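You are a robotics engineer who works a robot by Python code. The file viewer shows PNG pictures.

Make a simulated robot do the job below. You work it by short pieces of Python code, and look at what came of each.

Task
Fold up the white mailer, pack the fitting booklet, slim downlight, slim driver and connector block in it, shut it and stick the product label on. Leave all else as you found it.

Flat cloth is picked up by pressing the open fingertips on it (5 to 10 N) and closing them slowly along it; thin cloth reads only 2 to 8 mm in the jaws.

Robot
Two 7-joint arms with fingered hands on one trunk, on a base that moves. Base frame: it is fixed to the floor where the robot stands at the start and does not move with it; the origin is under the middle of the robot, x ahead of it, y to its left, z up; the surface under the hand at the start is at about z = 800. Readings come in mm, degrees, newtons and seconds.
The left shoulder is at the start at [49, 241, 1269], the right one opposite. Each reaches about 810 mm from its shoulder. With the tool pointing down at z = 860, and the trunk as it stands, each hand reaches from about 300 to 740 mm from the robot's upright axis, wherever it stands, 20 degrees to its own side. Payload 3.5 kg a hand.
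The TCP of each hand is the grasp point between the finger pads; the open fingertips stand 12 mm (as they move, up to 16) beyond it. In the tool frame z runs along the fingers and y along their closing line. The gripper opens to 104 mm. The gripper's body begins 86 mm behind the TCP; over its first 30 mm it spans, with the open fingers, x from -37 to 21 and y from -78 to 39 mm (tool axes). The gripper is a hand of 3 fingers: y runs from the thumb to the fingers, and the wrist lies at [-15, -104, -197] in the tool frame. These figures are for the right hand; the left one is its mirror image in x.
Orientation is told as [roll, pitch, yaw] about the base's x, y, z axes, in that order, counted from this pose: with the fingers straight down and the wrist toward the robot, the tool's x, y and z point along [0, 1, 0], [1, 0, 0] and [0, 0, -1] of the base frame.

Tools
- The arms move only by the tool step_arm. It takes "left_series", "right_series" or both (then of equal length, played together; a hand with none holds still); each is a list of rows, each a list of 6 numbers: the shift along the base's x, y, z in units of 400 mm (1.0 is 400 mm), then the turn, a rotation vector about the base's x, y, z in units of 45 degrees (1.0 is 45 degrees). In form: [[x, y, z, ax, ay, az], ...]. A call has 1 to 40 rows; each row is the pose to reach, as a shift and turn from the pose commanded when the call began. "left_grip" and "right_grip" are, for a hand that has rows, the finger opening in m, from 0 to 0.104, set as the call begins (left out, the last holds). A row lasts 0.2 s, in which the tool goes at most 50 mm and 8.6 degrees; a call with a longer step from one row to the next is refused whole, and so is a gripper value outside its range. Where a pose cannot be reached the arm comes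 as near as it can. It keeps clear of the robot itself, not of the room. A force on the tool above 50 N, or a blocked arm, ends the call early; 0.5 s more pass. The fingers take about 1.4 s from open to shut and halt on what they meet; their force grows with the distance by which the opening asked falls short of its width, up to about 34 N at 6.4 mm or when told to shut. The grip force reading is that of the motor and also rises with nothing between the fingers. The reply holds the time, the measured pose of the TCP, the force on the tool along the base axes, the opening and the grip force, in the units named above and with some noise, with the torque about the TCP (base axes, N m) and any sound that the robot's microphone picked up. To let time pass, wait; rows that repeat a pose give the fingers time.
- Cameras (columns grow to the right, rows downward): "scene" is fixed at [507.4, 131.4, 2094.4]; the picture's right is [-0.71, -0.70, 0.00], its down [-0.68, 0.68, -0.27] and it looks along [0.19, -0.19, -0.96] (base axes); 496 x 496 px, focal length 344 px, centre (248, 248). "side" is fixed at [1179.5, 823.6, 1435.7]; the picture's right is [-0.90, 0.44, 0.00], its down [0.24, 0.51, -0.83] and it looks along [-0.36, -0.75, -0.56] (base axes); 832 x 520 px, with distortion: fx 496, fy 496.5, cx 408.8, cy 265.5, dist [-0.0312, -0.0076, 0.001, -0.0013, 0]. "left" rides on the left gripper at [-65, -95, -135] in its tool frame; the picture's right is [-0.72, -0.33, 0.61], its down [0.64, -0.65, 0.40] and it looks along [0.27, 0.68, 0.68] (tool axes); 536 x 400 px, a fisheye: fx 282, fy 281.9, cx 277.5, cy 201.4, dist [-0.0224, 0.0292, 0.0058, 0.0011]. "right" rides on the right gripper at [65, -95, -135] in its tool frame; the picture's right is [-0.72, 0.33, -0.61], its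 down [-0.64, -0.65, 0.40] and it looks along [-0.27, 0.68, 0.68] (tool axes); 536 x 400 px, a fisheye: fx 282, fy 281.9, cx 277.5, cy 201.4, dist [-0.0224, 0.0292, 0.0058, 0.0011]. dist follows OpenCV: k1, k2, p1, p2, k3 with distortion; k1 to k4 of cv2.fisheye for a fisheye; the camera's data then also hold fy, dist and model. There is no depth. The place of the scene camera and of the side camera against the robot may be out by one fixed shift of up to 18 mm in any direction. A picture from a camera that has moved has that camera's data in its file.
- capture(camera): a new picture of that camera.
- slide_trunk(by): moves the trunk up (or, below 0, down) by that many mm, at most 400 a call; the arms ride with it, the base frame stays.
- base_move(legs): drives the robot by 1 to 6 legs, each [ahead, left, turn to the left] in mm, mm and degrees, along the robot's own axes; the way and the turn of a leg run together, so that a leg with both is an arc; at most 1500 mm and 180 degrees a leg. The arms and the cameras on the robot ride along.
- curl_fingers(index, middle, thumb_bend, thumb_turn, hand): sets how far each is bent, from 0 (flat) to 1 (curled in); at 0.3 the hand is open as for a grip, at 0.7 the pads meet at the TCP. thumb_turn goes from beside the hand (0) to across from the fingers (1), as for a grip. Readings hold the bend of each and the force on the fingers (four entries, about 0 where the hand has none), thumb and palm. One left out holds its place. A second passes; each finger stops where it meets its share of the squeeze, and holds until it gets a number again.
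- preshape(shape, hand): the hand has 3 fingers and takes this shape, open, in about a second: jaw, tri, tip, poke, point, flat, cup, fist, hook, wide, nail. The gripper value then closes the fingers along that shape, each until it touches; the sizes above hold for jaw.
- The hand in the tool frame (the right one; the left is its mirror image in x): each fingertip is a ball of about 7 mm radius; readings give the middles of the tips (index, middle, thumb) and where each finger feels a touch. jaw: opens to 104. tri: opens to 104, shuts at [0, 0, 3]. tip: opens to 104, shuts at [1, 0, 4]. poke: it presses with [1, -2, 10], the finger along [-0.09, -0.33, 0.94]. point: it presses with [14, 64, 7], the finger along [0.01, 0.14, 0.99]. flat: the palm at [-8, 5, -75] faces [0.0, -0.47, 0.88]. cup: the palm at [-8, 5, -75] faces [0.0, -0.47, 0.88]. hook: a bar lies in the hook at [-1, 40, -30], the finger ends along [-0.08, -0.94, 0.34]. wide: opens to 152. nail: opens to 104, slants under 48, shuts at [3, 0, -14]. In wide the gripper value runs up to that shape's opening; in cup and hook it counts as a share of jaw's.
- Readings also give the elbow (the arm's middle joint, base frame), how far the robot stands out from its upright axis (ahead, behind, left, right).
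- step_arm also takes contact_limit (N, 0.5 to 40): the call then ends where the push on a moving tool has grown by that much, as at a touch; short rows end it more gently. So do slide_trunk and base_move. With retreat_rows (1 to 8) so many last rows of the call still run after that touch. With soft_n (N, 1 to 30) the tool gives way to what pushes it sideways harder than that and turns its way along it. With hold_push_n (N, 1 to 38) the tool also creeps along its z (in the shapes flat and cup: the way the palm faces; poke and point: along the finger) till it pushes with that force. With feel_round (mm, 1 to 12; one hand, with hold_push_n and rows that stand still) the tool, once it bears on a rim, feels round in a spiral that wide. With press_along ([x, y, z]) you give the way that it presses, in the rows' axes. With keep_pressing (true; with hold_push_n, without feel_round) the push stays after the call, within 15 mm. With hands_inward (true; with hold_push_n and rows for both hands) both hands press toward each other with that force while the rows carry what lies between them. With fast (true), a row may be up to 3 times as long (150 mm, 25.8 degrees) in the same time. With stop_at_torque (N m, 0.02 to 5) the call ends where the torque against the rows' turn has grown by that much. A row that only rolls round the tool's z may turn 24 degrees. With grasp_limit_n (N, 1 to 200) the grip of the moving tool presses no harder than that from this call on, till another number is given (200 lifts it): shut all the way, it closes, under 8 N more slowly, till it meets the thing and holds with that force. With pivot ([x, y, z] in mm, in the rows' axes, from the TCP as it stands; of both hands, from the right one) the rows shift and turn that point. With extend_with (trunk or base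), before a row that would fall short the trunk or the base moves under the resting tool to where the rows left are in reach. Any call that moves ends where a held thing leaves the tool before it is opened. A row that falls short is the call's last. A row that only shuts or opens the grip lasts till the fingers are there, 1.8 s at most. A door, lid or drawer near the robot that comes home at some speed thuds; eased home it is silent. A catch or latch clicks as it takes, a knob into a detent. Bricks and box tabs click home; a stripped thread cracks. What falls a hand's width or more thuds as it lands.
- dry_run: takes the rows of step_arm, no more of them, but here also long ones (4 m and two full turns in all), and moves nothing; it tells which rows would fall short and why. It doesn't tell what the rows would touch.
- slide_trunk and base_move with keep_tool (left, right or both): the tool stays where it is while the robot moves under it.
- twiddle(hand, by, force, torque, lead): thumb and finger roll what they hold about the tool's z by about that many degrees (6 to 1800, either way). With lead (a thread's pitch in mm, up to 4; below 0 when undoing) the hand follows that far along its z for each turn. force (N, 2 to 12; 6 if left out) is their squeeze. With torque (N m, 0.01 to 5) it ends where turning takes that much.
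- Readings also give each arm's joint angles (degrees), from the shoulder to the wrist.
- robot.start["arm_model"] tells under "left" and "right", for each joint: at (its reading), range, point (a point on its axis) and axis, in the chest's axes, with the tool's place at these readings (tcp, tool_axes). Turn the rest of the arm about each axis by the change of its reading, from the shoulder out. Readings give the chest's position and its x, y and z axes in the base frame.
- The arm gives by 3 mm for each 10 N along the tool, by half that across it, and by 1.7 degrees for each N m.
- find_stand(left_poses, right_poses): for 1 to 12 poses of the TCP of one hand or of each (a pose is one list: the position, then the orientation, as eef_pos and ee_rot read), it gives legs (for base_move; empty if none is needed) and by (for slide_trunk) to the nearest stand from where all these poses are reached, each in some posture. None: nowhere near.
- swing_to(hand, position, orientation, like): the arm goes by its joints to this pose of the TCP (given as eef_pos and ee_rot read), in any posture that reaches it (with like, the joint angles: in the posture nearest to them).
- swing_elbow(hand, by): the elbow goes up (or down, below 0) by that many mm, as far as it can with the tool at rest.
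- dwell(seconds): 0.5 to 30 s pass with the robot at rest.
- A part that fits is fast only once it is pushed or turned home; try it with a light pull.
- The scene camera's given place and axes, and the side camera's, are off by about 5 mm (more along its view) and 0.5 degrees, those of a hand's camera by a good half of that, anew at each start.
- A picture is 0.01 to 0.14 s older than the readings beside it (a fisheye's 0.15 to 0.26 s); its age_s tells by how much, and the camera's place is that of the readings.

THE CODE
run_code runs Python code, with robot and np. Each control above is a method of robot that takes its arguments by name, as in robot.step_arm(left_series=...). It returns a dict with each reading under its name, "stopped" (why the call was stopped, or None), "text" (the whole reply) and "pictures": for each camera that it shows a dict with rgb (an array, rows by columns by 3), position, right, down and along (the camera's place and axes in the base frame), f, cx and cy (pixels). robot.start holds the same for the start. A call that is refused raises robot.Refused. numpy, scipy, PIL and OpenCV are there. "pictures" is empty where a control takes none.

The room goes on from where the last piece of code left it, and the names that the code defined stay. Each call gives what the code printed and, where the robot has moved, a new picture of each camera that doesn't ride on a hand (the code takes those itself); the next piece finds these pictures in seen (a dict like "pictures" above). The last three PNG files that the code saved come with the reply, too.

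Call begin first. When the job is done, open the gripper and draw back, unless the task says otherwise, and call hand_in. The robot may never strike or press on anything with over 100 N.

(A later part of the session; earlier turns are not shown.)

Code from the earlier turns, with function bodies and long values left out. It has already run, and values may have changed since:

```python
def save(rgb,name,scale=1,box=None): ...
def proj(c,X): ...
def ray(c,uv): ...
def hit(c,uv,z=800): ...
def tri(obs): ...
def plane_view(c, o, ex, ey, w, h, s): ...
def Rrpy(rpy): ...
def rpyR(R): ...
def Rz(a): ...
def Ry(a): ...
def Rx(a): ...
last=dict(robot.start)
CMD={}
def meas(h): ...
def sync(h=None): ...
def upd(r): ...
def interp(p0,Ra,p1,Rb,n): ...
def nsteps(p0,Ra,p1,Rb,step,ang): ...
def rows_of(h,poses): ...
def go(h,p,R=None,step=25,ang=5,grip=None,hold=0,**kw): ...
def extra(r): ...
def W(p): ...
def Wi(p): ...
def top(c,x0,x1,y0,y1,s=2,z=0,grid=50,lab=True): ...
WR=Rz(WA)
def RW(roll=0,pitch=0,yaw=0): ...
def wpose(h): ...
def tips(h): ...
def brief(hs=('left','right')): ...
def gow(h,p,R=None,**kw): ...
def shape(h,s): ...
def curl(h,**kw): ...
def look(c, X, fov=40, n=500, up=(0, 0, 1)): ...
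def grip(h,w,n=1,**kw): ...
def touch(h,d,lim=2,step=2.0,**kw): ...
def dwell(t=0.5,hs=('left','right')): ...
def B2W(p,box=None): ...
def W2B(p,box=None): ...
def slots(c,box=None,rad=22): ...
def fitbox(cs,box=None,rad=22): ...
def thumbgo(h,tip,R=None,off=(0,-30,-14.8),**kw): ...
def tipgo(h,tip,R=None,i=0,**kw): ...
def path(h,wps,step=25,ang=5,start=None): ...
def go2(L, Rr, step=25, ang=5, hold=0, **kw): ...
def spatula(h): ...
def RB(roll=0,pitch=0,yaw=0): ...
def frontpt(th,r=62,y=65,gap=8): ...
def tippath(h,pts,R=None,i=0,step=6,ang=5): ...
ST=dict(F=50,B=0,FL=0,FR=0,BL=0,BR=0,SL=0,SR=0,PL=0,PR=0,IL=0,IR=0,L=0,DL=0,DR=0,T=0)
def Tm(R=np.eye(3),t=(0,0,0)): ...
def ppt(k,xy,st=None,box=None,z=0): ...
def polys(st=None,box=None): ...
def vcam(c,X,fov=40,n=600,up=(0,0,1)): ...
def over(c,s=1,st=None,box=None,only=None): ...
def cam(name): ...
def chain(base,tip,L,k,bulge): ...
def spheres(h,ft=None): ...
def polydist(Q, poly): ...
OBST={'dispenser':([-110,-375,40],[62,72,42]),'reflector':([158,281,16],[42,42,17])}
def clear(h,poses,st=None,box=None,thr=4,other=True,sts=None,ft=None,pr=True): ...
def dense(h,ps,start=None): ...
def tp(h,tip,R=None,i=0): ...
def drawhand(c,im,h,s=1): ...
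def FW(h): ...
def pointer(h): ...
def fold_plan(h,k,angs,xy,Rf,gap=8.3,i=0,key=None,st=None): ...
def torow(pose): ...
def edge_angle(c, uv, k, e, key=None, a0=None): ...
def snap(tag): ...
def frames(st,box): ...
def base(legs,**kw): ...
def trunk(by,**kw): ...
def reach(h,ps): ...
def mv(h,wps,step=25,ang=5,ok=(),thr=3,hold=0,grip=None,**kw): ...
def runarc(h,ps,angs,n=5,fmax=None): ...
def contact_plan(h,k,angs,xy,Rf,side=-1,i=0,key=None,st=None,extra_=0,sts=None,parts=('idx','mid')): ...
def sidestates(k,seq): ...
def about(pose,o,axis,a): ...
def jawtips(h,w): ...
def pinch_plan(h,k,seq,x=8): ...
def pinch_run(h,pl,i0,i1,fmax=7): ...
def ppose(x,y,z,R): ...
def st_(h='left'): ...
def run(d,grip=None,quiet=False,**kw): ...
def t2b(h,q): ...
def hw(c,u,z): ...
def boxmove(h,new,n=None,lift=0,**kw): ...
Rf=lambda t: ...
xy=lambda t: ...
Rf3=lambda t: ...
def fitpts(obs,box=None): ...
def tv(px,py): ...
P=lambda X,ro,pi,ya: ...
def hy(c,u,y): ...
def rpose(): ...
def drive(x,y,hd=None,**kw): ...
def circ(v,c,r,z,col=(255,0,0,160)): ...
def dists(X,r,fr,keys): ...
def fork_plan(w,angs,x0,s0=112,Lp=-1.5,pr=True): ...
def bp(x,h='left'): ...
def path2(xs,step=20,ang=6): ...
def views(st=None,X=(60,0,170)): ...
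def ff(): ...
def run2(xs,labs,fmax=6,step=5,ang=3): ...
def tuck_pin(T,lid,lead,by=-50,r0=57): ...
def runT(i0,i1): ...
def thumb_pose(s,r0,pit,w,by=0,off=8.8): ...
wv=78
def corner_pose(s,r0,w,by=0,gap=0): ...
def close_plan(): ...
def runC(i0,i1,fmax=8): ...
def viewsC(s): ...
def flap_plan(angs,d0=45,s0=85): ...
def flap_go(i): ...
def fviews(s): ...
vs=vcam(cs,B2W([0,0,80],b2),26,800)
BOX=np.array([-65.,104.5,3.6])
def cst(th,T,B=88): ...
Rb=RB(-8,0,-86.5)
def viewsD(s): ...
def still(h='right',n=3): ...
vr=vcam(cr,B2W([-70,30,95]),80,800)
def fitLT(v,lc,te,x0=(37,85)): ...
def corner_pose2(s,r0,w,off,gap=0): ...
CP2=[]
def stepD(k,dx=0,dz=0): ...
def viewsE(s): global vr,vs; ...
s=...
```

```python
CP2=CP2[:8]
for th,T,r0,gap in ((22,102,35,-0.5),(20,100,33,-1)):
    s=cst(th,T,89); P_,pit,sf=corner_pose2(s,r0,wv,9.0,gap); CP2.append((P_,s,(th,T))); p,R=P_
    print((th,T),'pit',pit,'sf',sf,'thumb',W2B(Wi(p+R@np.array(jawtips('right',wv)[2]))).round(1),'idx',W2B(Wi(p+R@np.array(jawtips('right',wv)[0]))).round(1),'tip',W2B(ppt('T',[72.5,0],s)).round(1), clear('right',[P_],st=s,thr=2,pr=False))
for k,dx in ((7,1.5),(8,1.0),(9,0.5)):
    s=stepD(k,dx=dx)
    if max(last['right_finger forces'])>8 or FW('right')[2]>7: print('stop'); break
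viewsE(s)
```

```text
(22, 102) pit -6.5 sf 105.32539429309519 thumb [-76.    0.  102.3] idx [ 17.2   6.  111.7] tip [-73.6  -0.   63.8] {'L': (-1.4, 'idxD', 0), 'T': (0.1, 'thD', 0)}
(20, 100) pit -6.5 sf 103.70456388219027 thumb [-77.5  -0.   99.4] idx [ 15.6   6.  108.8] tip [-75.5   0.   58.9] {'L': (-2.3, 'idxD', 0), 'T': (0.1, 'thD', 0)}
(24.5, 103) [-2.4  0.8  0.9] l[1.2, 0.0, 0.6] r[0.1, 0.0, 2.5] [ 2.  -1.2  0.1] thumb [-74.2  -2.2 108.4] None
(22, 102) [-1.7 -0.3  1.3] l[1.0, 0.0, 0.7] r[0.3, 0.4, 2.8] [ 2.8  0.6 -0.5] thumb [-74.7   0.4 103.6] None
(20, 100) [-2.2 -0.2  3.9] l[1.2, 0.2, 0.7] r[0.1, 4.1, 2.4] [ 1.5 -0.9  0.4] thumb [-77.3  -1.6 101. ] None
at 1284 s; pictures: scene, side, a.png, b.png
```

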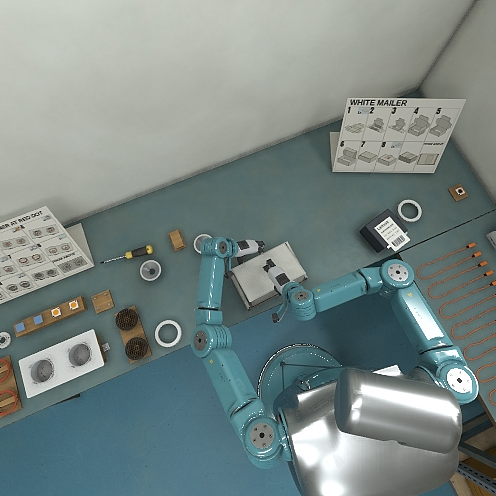

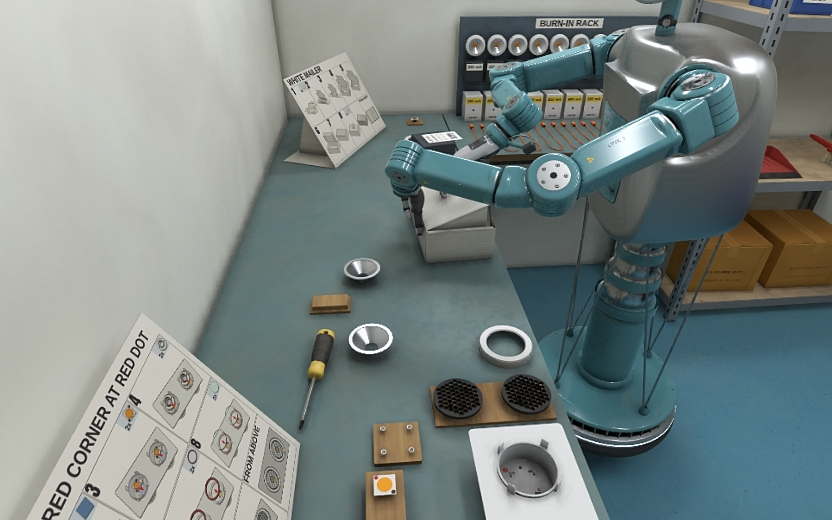

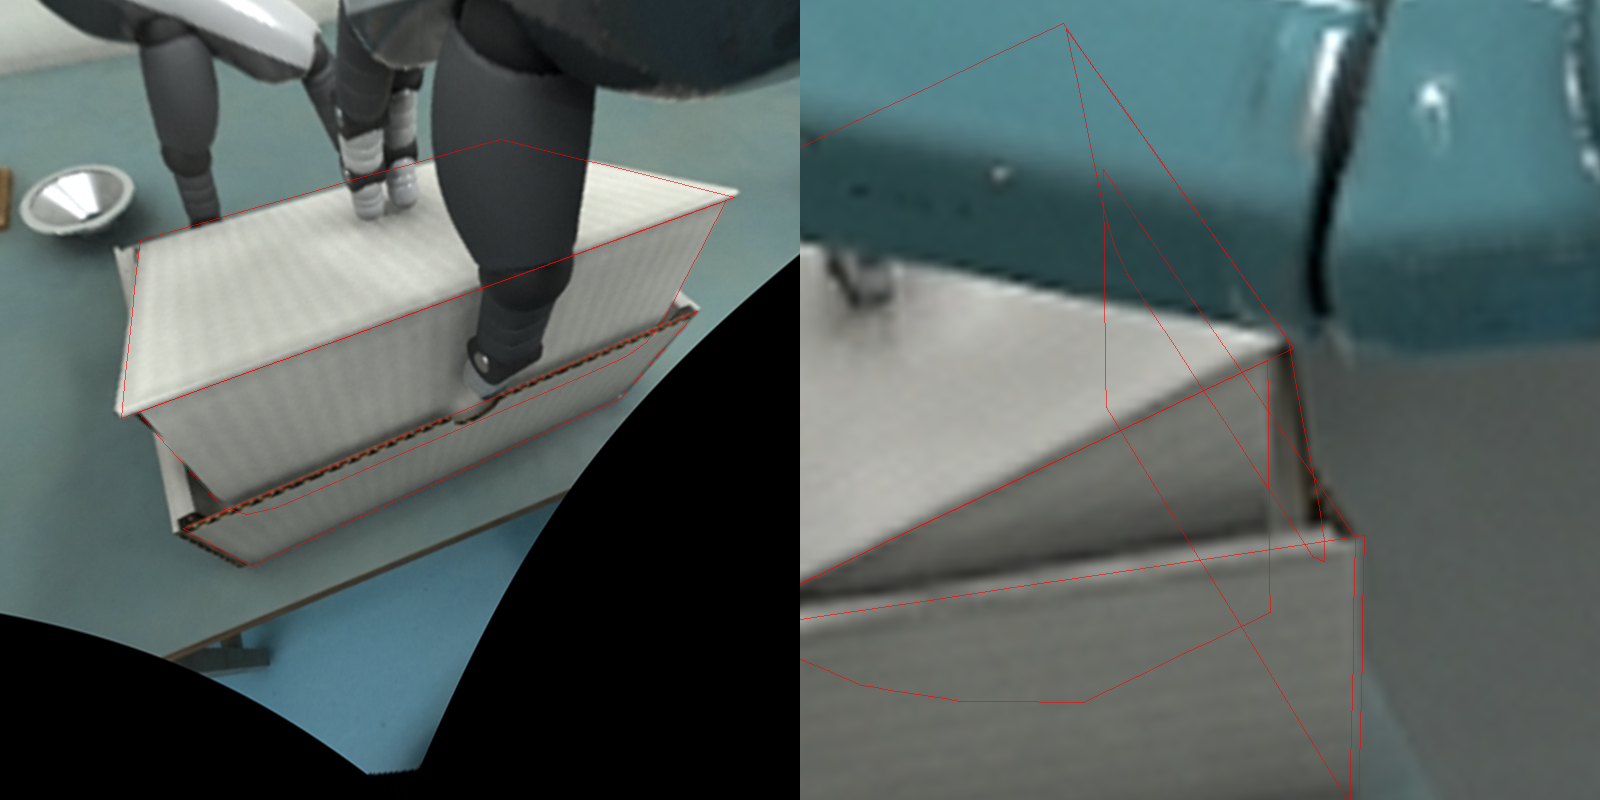

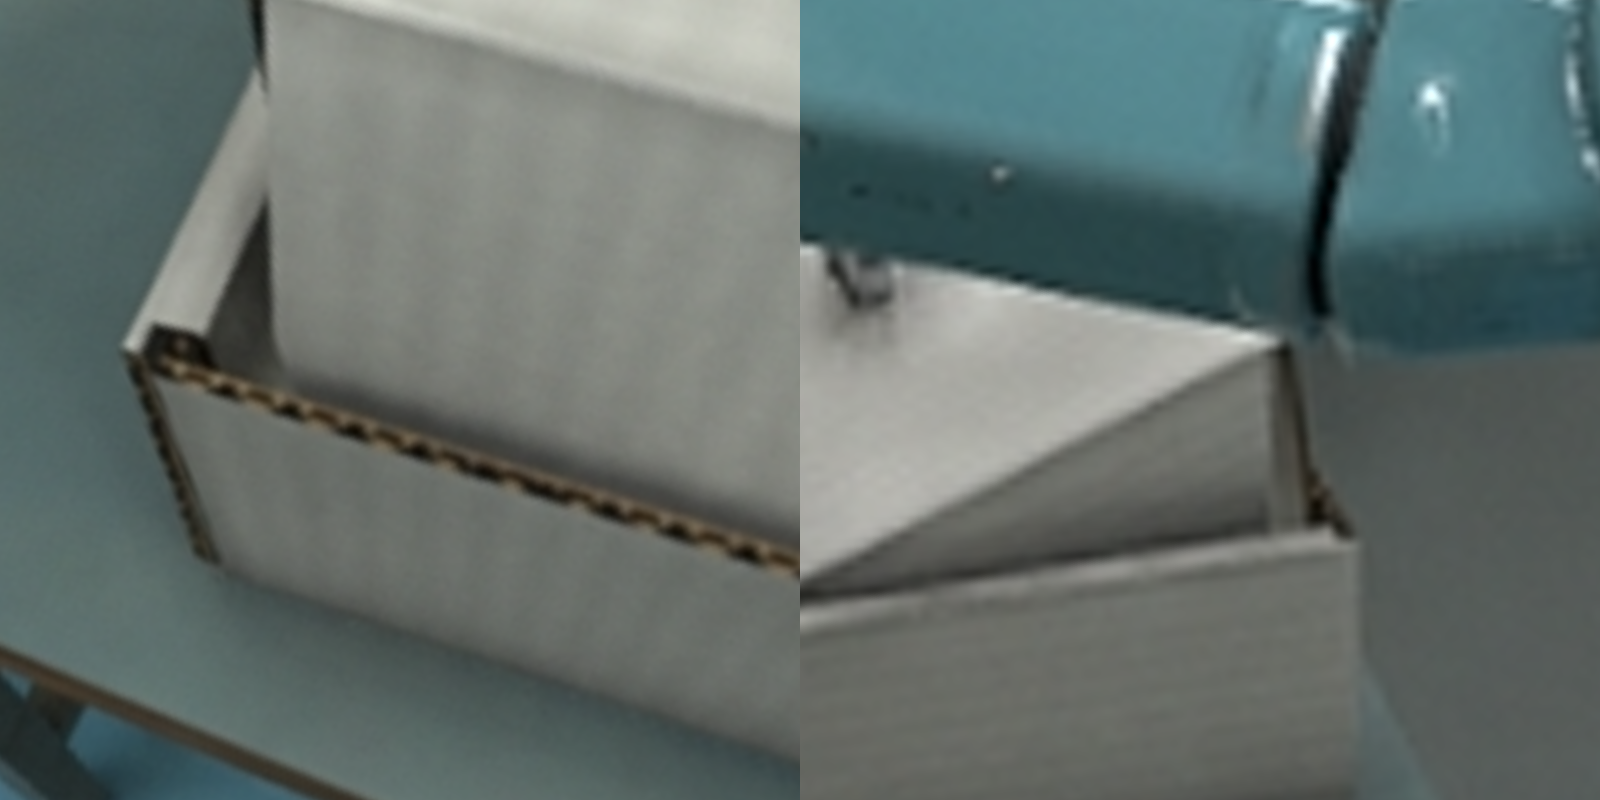

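```python
def finger_pose(th,s_,pit,by=0,off=7.0,w=None):
    R=RB(0,pit,0); X=ppt('L',[s_,by],cst(th,95,89),z=-off); t=np.array(jawtips('right',wv if w is None else w)); return (W(X-WR.T@R@((t[0]+t[1])/2)),R)
seq=[(20.5,80,-6),(20,95,-4),(19,110,-3),(17,122,-2),(13,125,-2),(9,125,-2)]
print(reach('right',[finger_pose(*a) for a in seq+[(0,125,-2)]]))
for a in seq:
    p,R=finger_pose(*a); c=clear('right',[(p,R)],st=cst(a[0],98,89),thr=3,pr=False)
    r=go('right',p,R,step=4,ang=2,quiet=True,hold=1); print(a,FW('right'),ff(),FW('left'),c,r['stopped'])
    if FW('right')[2]>8 or r['stopped']: break
viewsE(cst(a[0],95,89))
```

```text
every row is in reach
  >> stopped in row 5 (left hand): the held thing left the tool; the commanded pose is now the measured one
STOPPED stopped in row 5 (left hand): the held thing left the tool; the commanded pose is now the measured one
(20.5, 80, -6) [ 0.  -0.6  4.5] l[0.0, 0.0, 0.1] r[0.0, 3.2, 0.0] [-0.3  0.4 -0.3] {'L': (-1.3, 'idxD', 0)} stopped in row 5 (left hand): the held thing left the tool; the commanded pose is now the measured one
at 1285 s; pictures: scene, side, a.png, b.png
```

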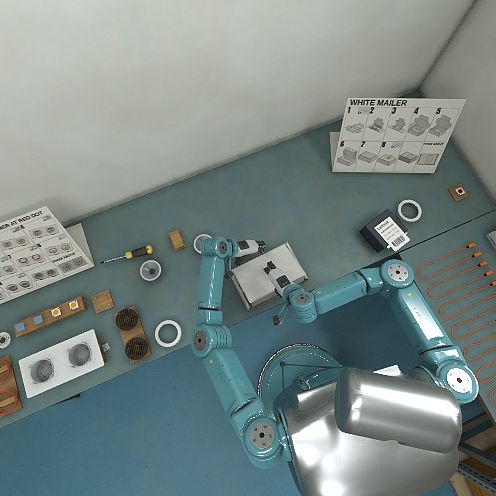

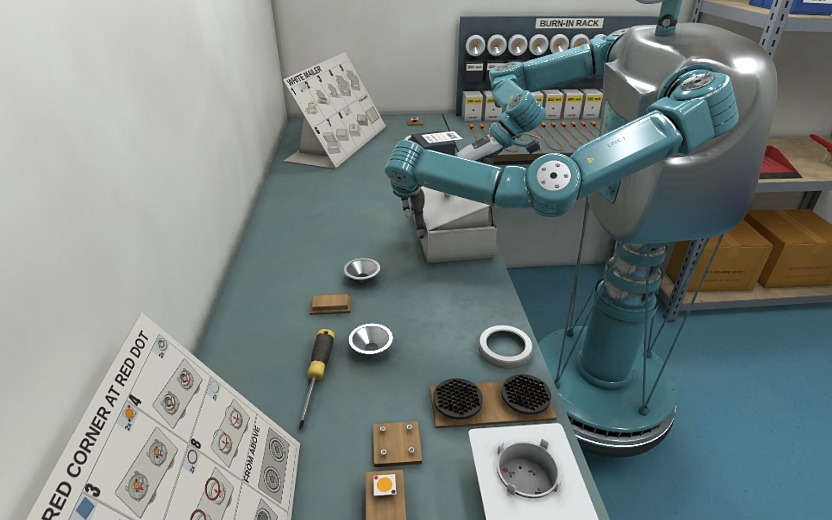

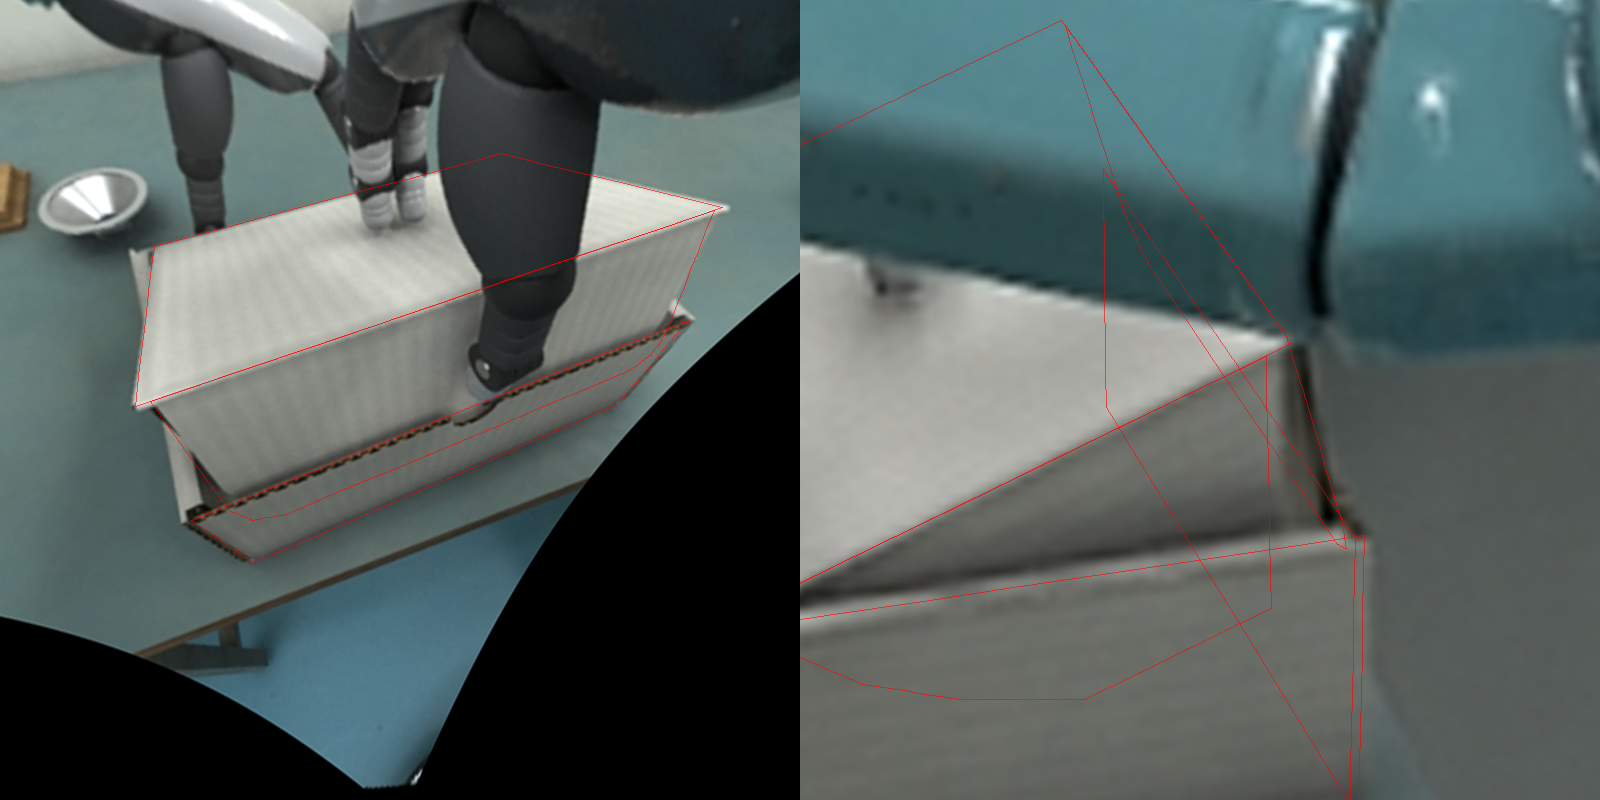

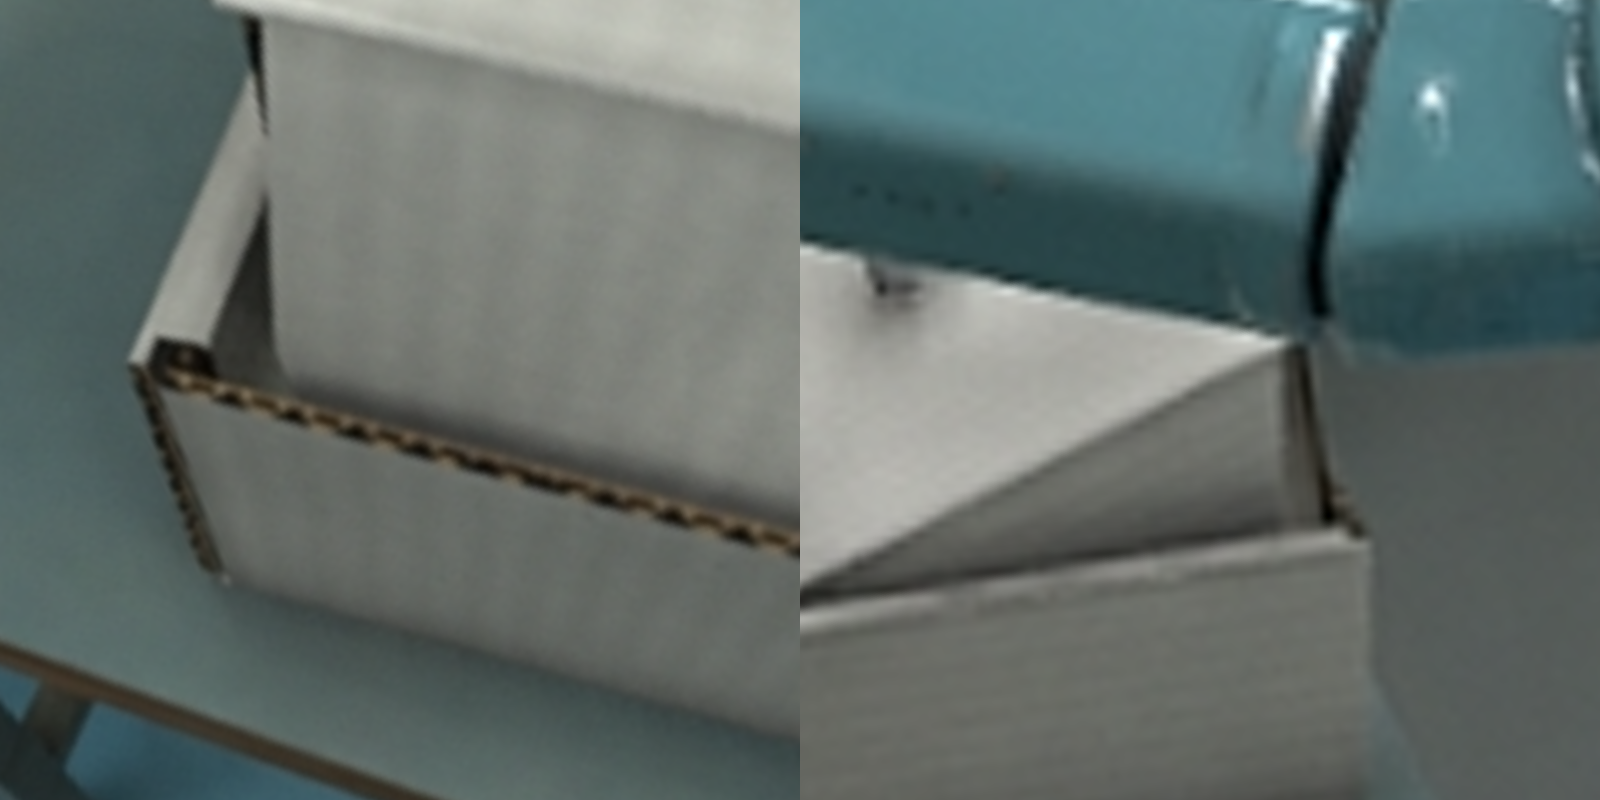

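```python
sync('left'); sync('right')
BOX=BOX+[-2,0,0.4]
print(W2B(Wi(meas('right')[0]+meas('right')[1]@np.array(jawtips('right',wv)[1]))))
for a in [(18,77,-4),(15,77,-2),(12,77,0),(9,77,2),(6,77,2),(3,77,2)]:
    p,R=finger_pose(*a); c=clear('right',[(p,R)],st=cst(a[0],98,89),thr=3,pr=False)
    r=go('right',p,R,step=2.5,ang=2,quiet=True,hold=1); print(a,FW('right'),ff(),FW('left'),c,r['stopped'])
    if FW('right')[2]>11 or r['stopped']: break
viewsE(cst(a[0],95,89))
```

```text
[ 11.58940428 -10.88262156 114.45331653]
(18, 77, -4) [ 2.2 -1.4  2.7] l[0.1, 0.0, 0.0] r[0.3, 3.0, 0.0] [0.1 0.4 0.8] {'L': (-2.6, 'midD', 0)} None
(15, 77, -2) [1.8 0.3 2.7] l[0.1, 0.1, 0.1] r[0.0, 2.8, 0.0] [-0.5 -0.5 -0.4] {'L': (-1.7, 'midD', 0)} None
(12, 77, 0) [ 0.8 -0.7  2.1] l[0.0, 0.0, 0.1] r[0.0, 2.4, 0.0] [-0.2  0.1  0.4] {'L': (-1.5, 'midD', 0)} None
(9, 77, 2) [ 1.5 -0.8  2.1] l[0.0, 0.1, 0.0] r[0.0, 2.3, 0.0] [-0.1  0.4  0.4] {'L': (-1.4, 'midD', 0)} None
(6, 77, 2) [0.1 1.1 3.1] l[0.0, 0.1, 0.0] r[0.0, 2.2, 0.0] [0.4 0.7 0.3] {'L': (-1.5, 'midD', 0)} None
(3, 77, 2) [-0.6  0.5  0.1] l[0.0, 0.0, 0.0] r[0.0, 1.1, 0.1] [ 0.8 -0.3 -0.3] {'L': (-1.1, 'midD', 0)} None
at 1291 s; pictures: scene, side, a.png, b.png
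```

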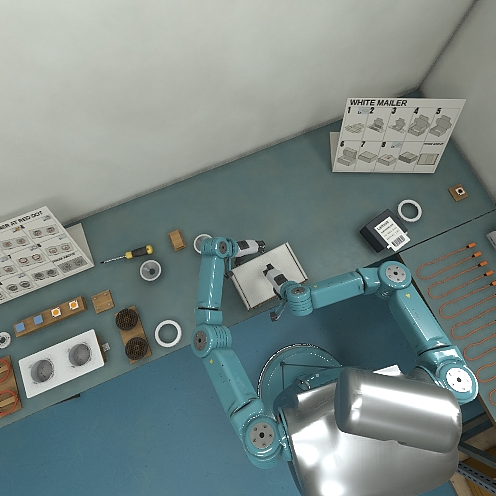

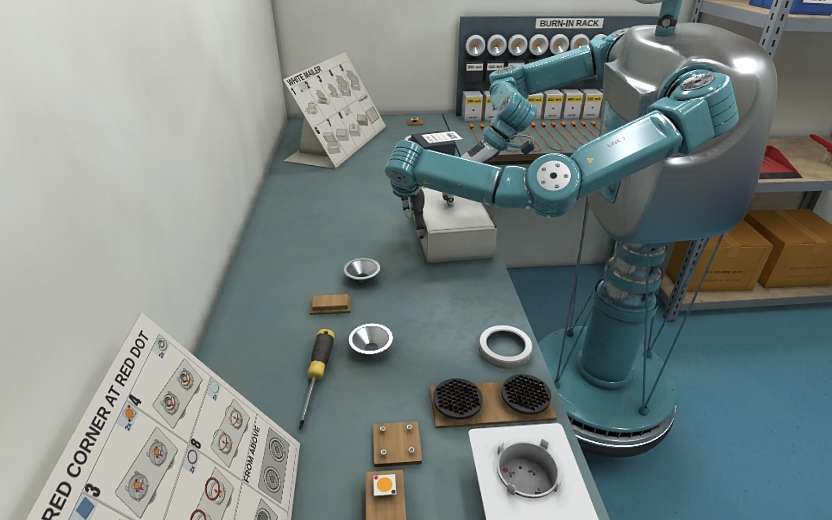

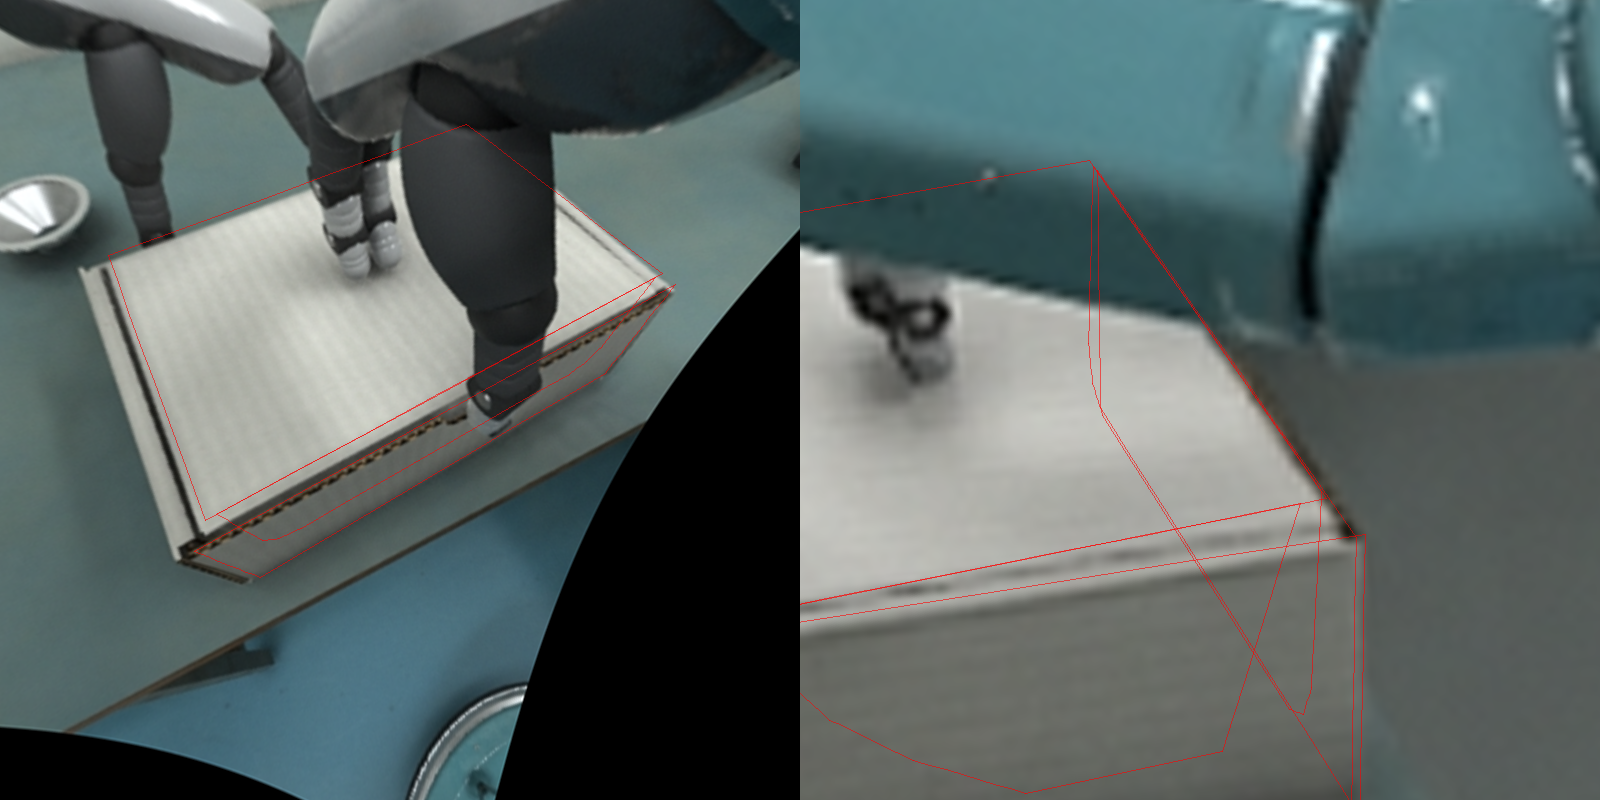

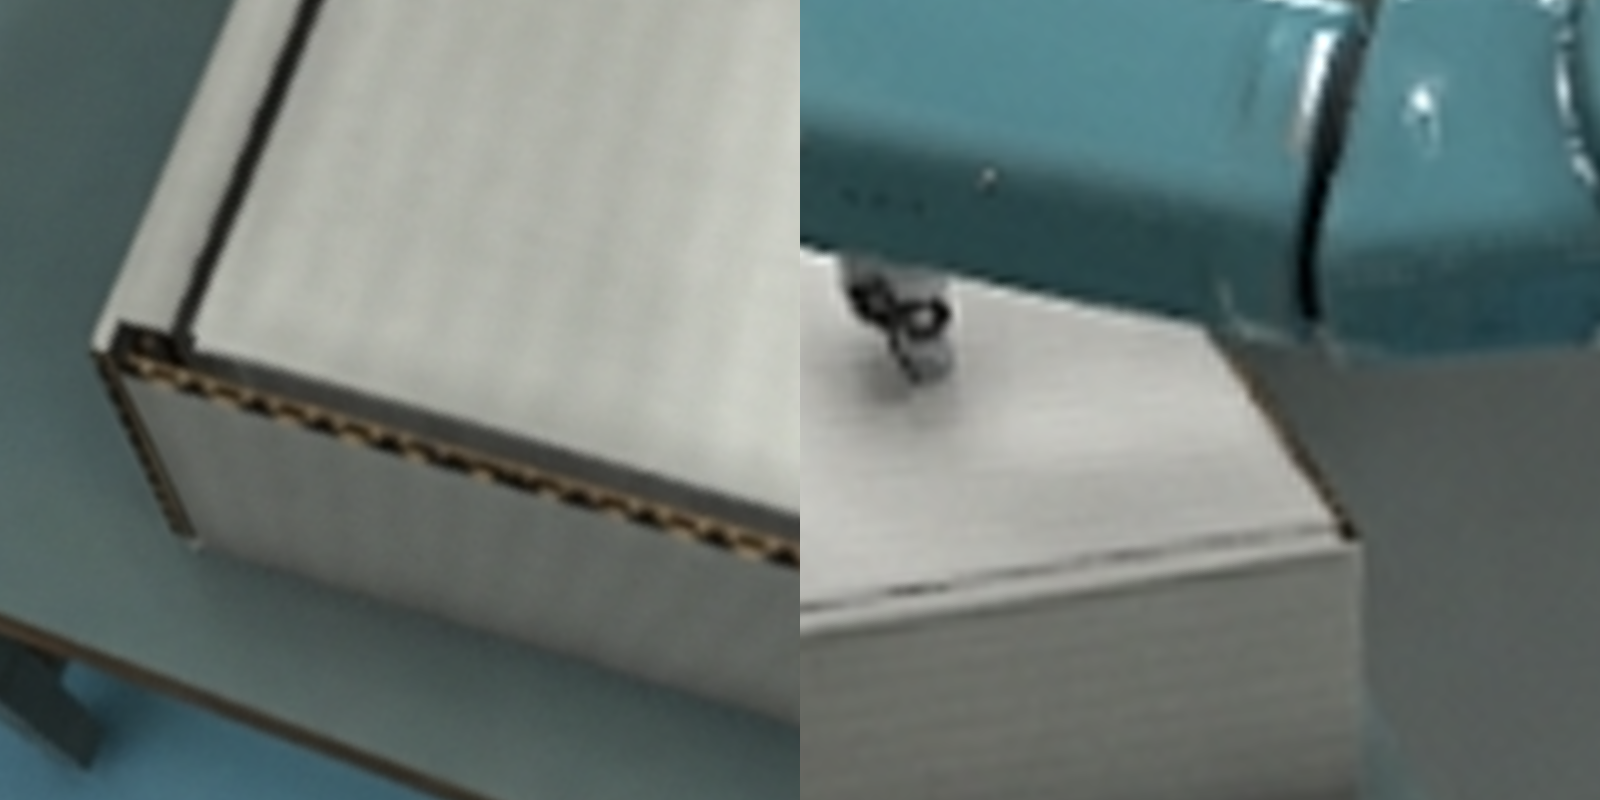

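```python
p,R=CMD['right']
for k in range(8):
    p=p+[0,0,-1.0]; r=go('right',p,R,step=2,quiet=True,hold=2)
    print(k,W2B(Wi(meas('right')[0]+meas('right')[1]@np.array(jawtips('right',wv)[1]))).round(1),FW('right'),ff(),r['stopped'],r.get('sound'))
    if FW('right')[2]>4.5 or sum(last['right_finger forces'])>5: break
print(last['text'][-400:])
cr=cam('right'); a=vcam(cr,B2W([-75,85,85]),30,800)['rgb']
for dz in (3,3,4,10):
    p=p+[0,0,dz]; r=go('right',p,R,step=2,quiet=True,hold=2); print(dz,FW('right'),ff(),r['stopped'])
r=robot.dwell(seconds=1.0); upd(r)
viewsE(cst(0,90,89))
cr=cam('right'); save(np.hstack([a,vcam(cr,B2W([-75,85,85]),30,800)['rgb']]),'c.png')
```

```text
0 [ 2.5 -6.2 88.2] [-0.2 -0.9  2.7] l[0.0, 0.1, 0.0] r[0.0, 2.0, 0.0] None None
1 [ 1.3 -7.9 87.3] [-0.9 -0.5  2.3] l[0.0, 0.0, 0.0] r[0.0, 1.9, 0.1] None None
2 [ 1.5 -7.7 85.8] [0.3 0.  2.3] l[0.0, 0.0, 0.1] r[0.0, 2.2, 0.1] None None
3 [ 1.6 -7.  86.1] [-0.2  0.8  5.3] l[0.1, 0.0, 0.0] r[0.1, 5.2, 0.0] None None
0.2, 4.9, -86.7, 99.0, 37.3, -88.3, 80.0]
right_elbow: [326.8, -300.0, 1081.2]
right joints allow a turn about the tool's z of: [80.0, -140.0]
trunk travel left (down, up): [-271.0, 483.0]
robot x, y, heading: [133.1, 86.3, -29.6]
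stands out: [655.0, 240.0, 393.0, 303.0]
chest position: [177.8, 57.8, 1177.5]
chest axes: [[0.8592, -0.4888, -0.1511], [0.4945, 0.8692, 0.0], [0.1313, -0.0747, 0.9885]]
3 [-0.3 -1.   0.5] l[0.1, 0.0, 0.0] r[0.0, 0.0, 0.0] None
3 [-0.3 -0.6 -0.3] l[0.1, 0.0, 0.0] r[0.1, 0.0, 0.0] None
4 [ 0.4 -0.9  0.8] l[0.1, 0.1, 0.1] r[0.1, 0.0, 0.1] None
10 [ 0.  -0.3  0.9] l[0.0, 0.0, 0.0] r[0.0, 0.0, 0.0] None
at 1299 s; pictures: scene, side, a.png, b.png, c.png
```

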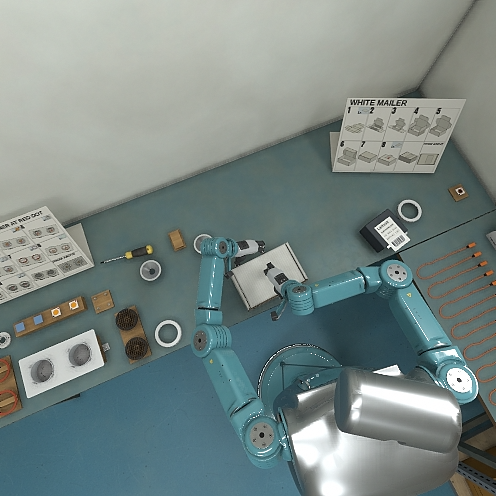

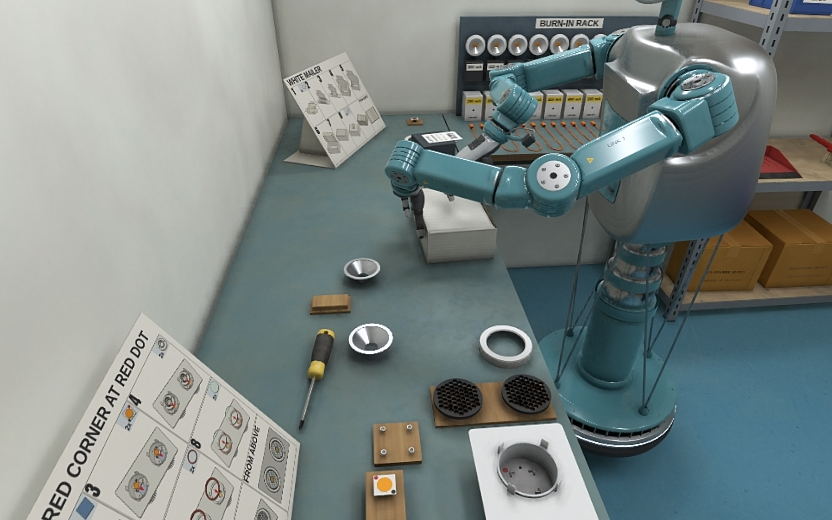

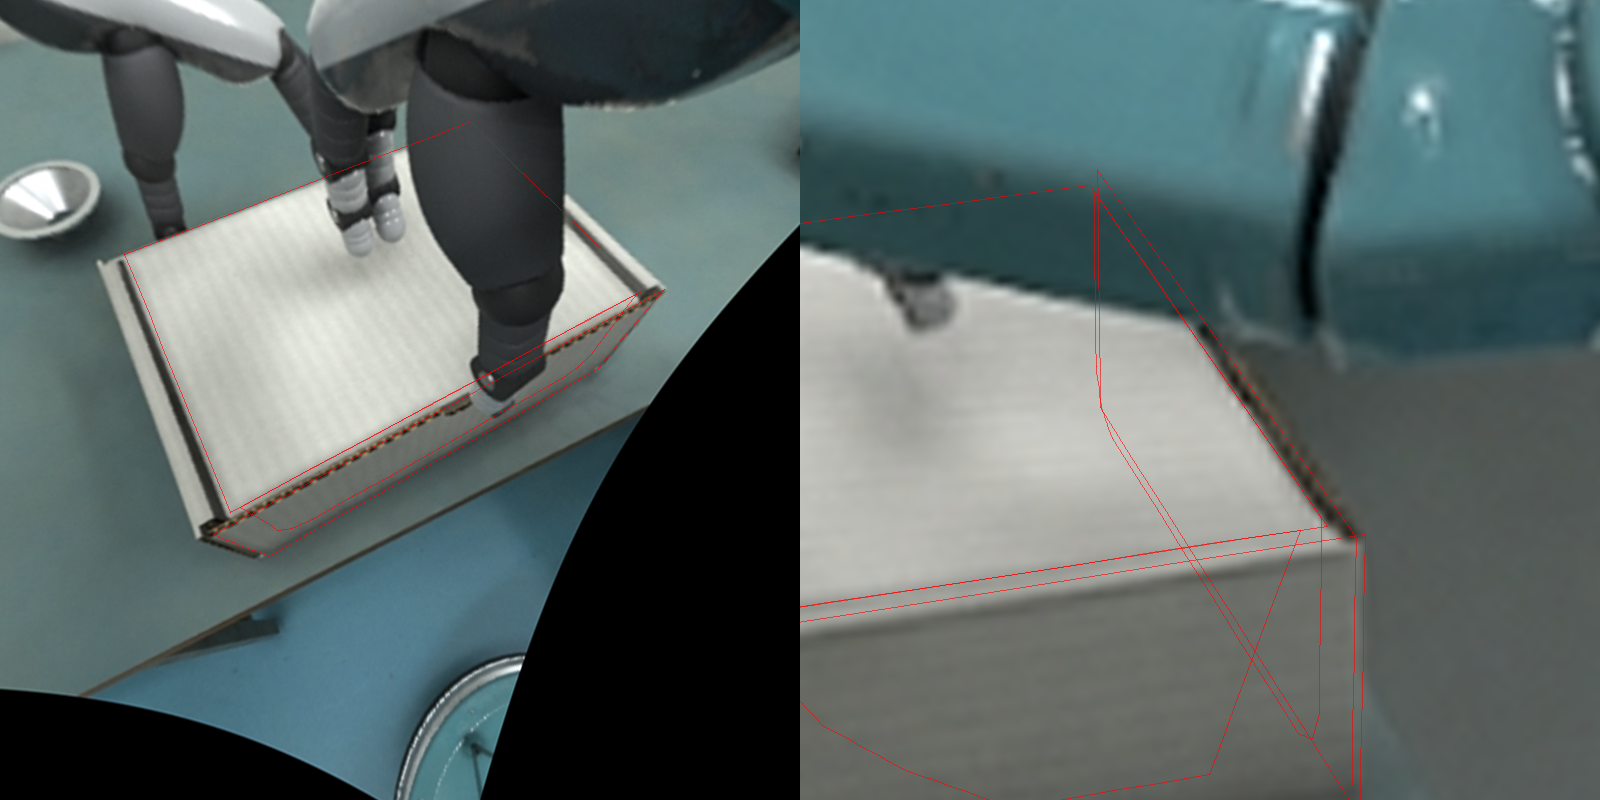

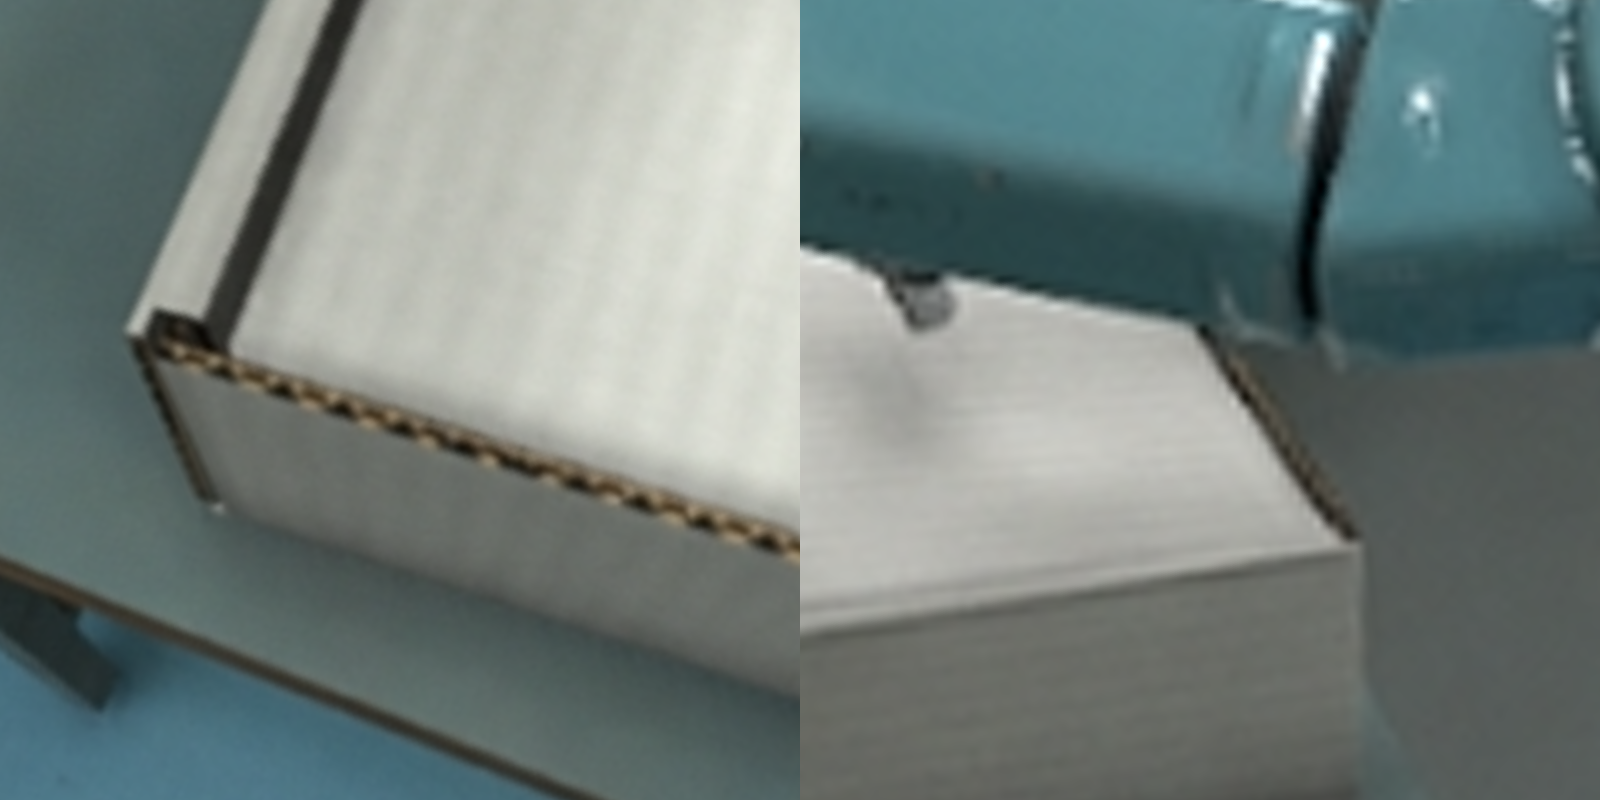

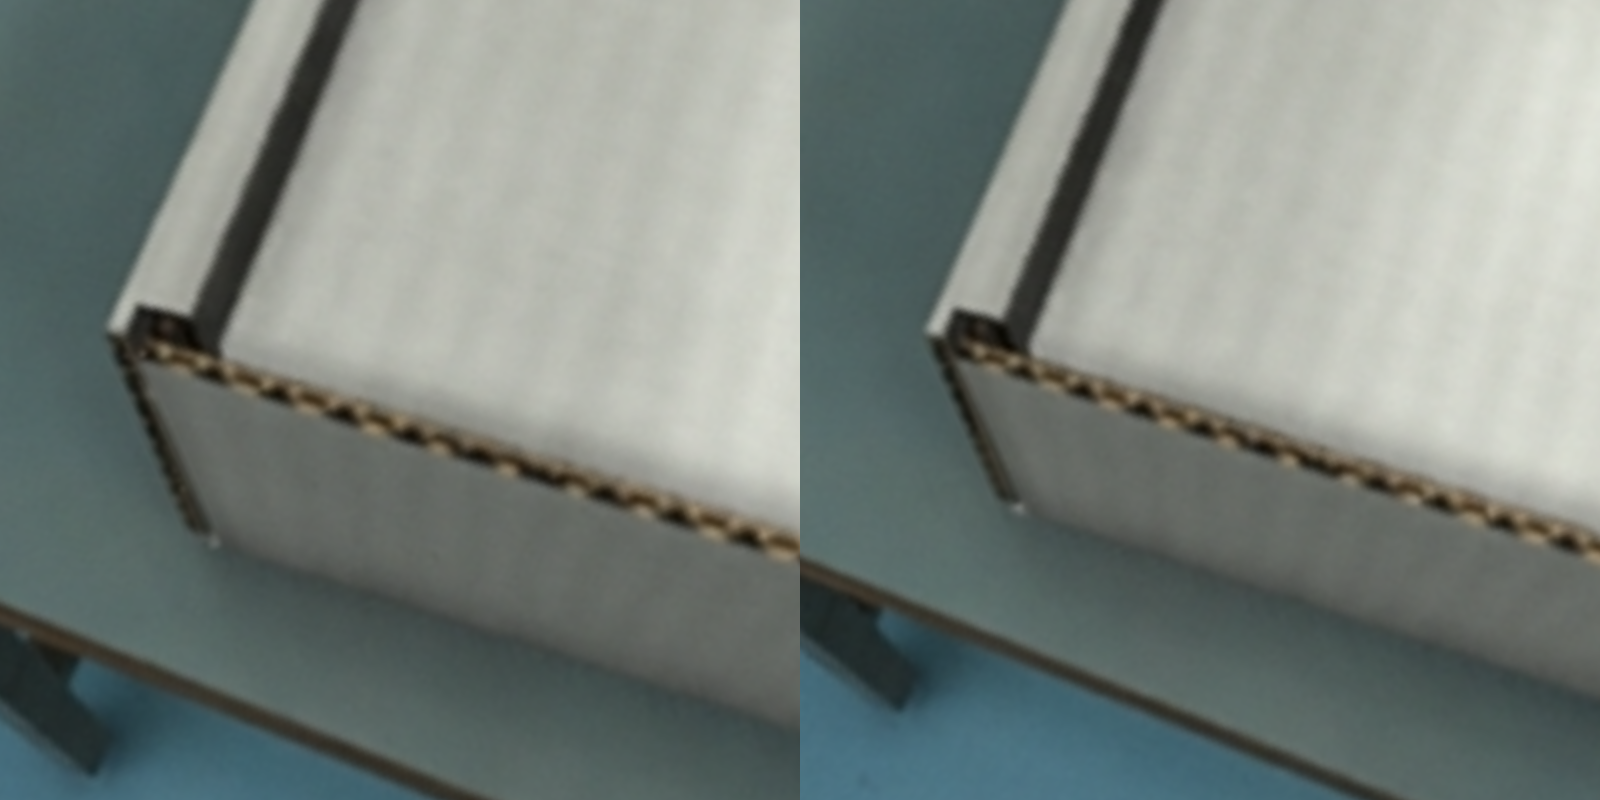

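```python
ST.update(cst(-0.7,90,89))
print(OBST)
mv('left',[(B2W([100,30,62]),Rb),(B2W([105,40,120]),Rb),(B2W([40,190,190]),RB(-4,-8,-70)),(B2W([-80,260,220]),RB(0,-10,-40))],step=25)
mv('right',[(B2W([-40,0,170]),RB(0,0,0)),([-80,-150,230],RW(0,-15,0))],step=25,hold=3)
cs=cam('side'); cl=cam('left'); cr=cam('right'); cc=cam('scene')
save(cr['rgb'],'a.png',2.5)
save(np.hstack([top(cc,-260,120,-520,-220,2.5,z=84),top(cr,-260,120,-520,-220,2.5,z=84)]),'b.png')
```

```text
{'dispenser': ([-110, -375, 40], [62, 72, 42]), 'reflector': ([158, 281, 16], [42, 42, 17]), 'sidetable': ([-500, -700, -15], [329, 310, 20]), 'reflector2': ([137, 500, 14], [42, 42, 15]), 'screwdriver': ([228, 520, 14], [22, 62, 15]), 'card2': ([420, 900, 150], [100, 205, 150]), 'riser': ([213, 368, 8], [42, 24, 9]), 'card2low': ([300, 900, 25], [56, 205, 25]), 'card2mid': ([330, 900, 75], [56, 205, 25]), 'shank': ([242, 625, 5], [8, 46, 6])}
  clearance left {'B': (2.6, 'idxD', 0)} of 90
  left [-166.3, 357.5, 219.9] [0.1, -9.9, -36.1] F [0.1, 0.5, -0.2] w 89.6 ff [0.0, 0.1, 0.1, 0.1, 0.1, 0.0] tips [[-128.6, 322.0, 225.1], [-117.4, 335.5, 225.3], [-208.7, 387.9, 208.0]]
  right [-80.8, -150.8, 228.1] [-0.2, -14.7, 0.1] F [0.0, -0.3, 0.5] w 76.9 ff [0.1, 0.0, 0.0, 0.0, 0.1, 0.0] tips [[-35.9, -144.9, 236.5], [-35.1, -162.6, 237.1], [-125.7, -150.7, 213.9]]
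at 1307 s; pictures: scene, side, a.png, b.png
```

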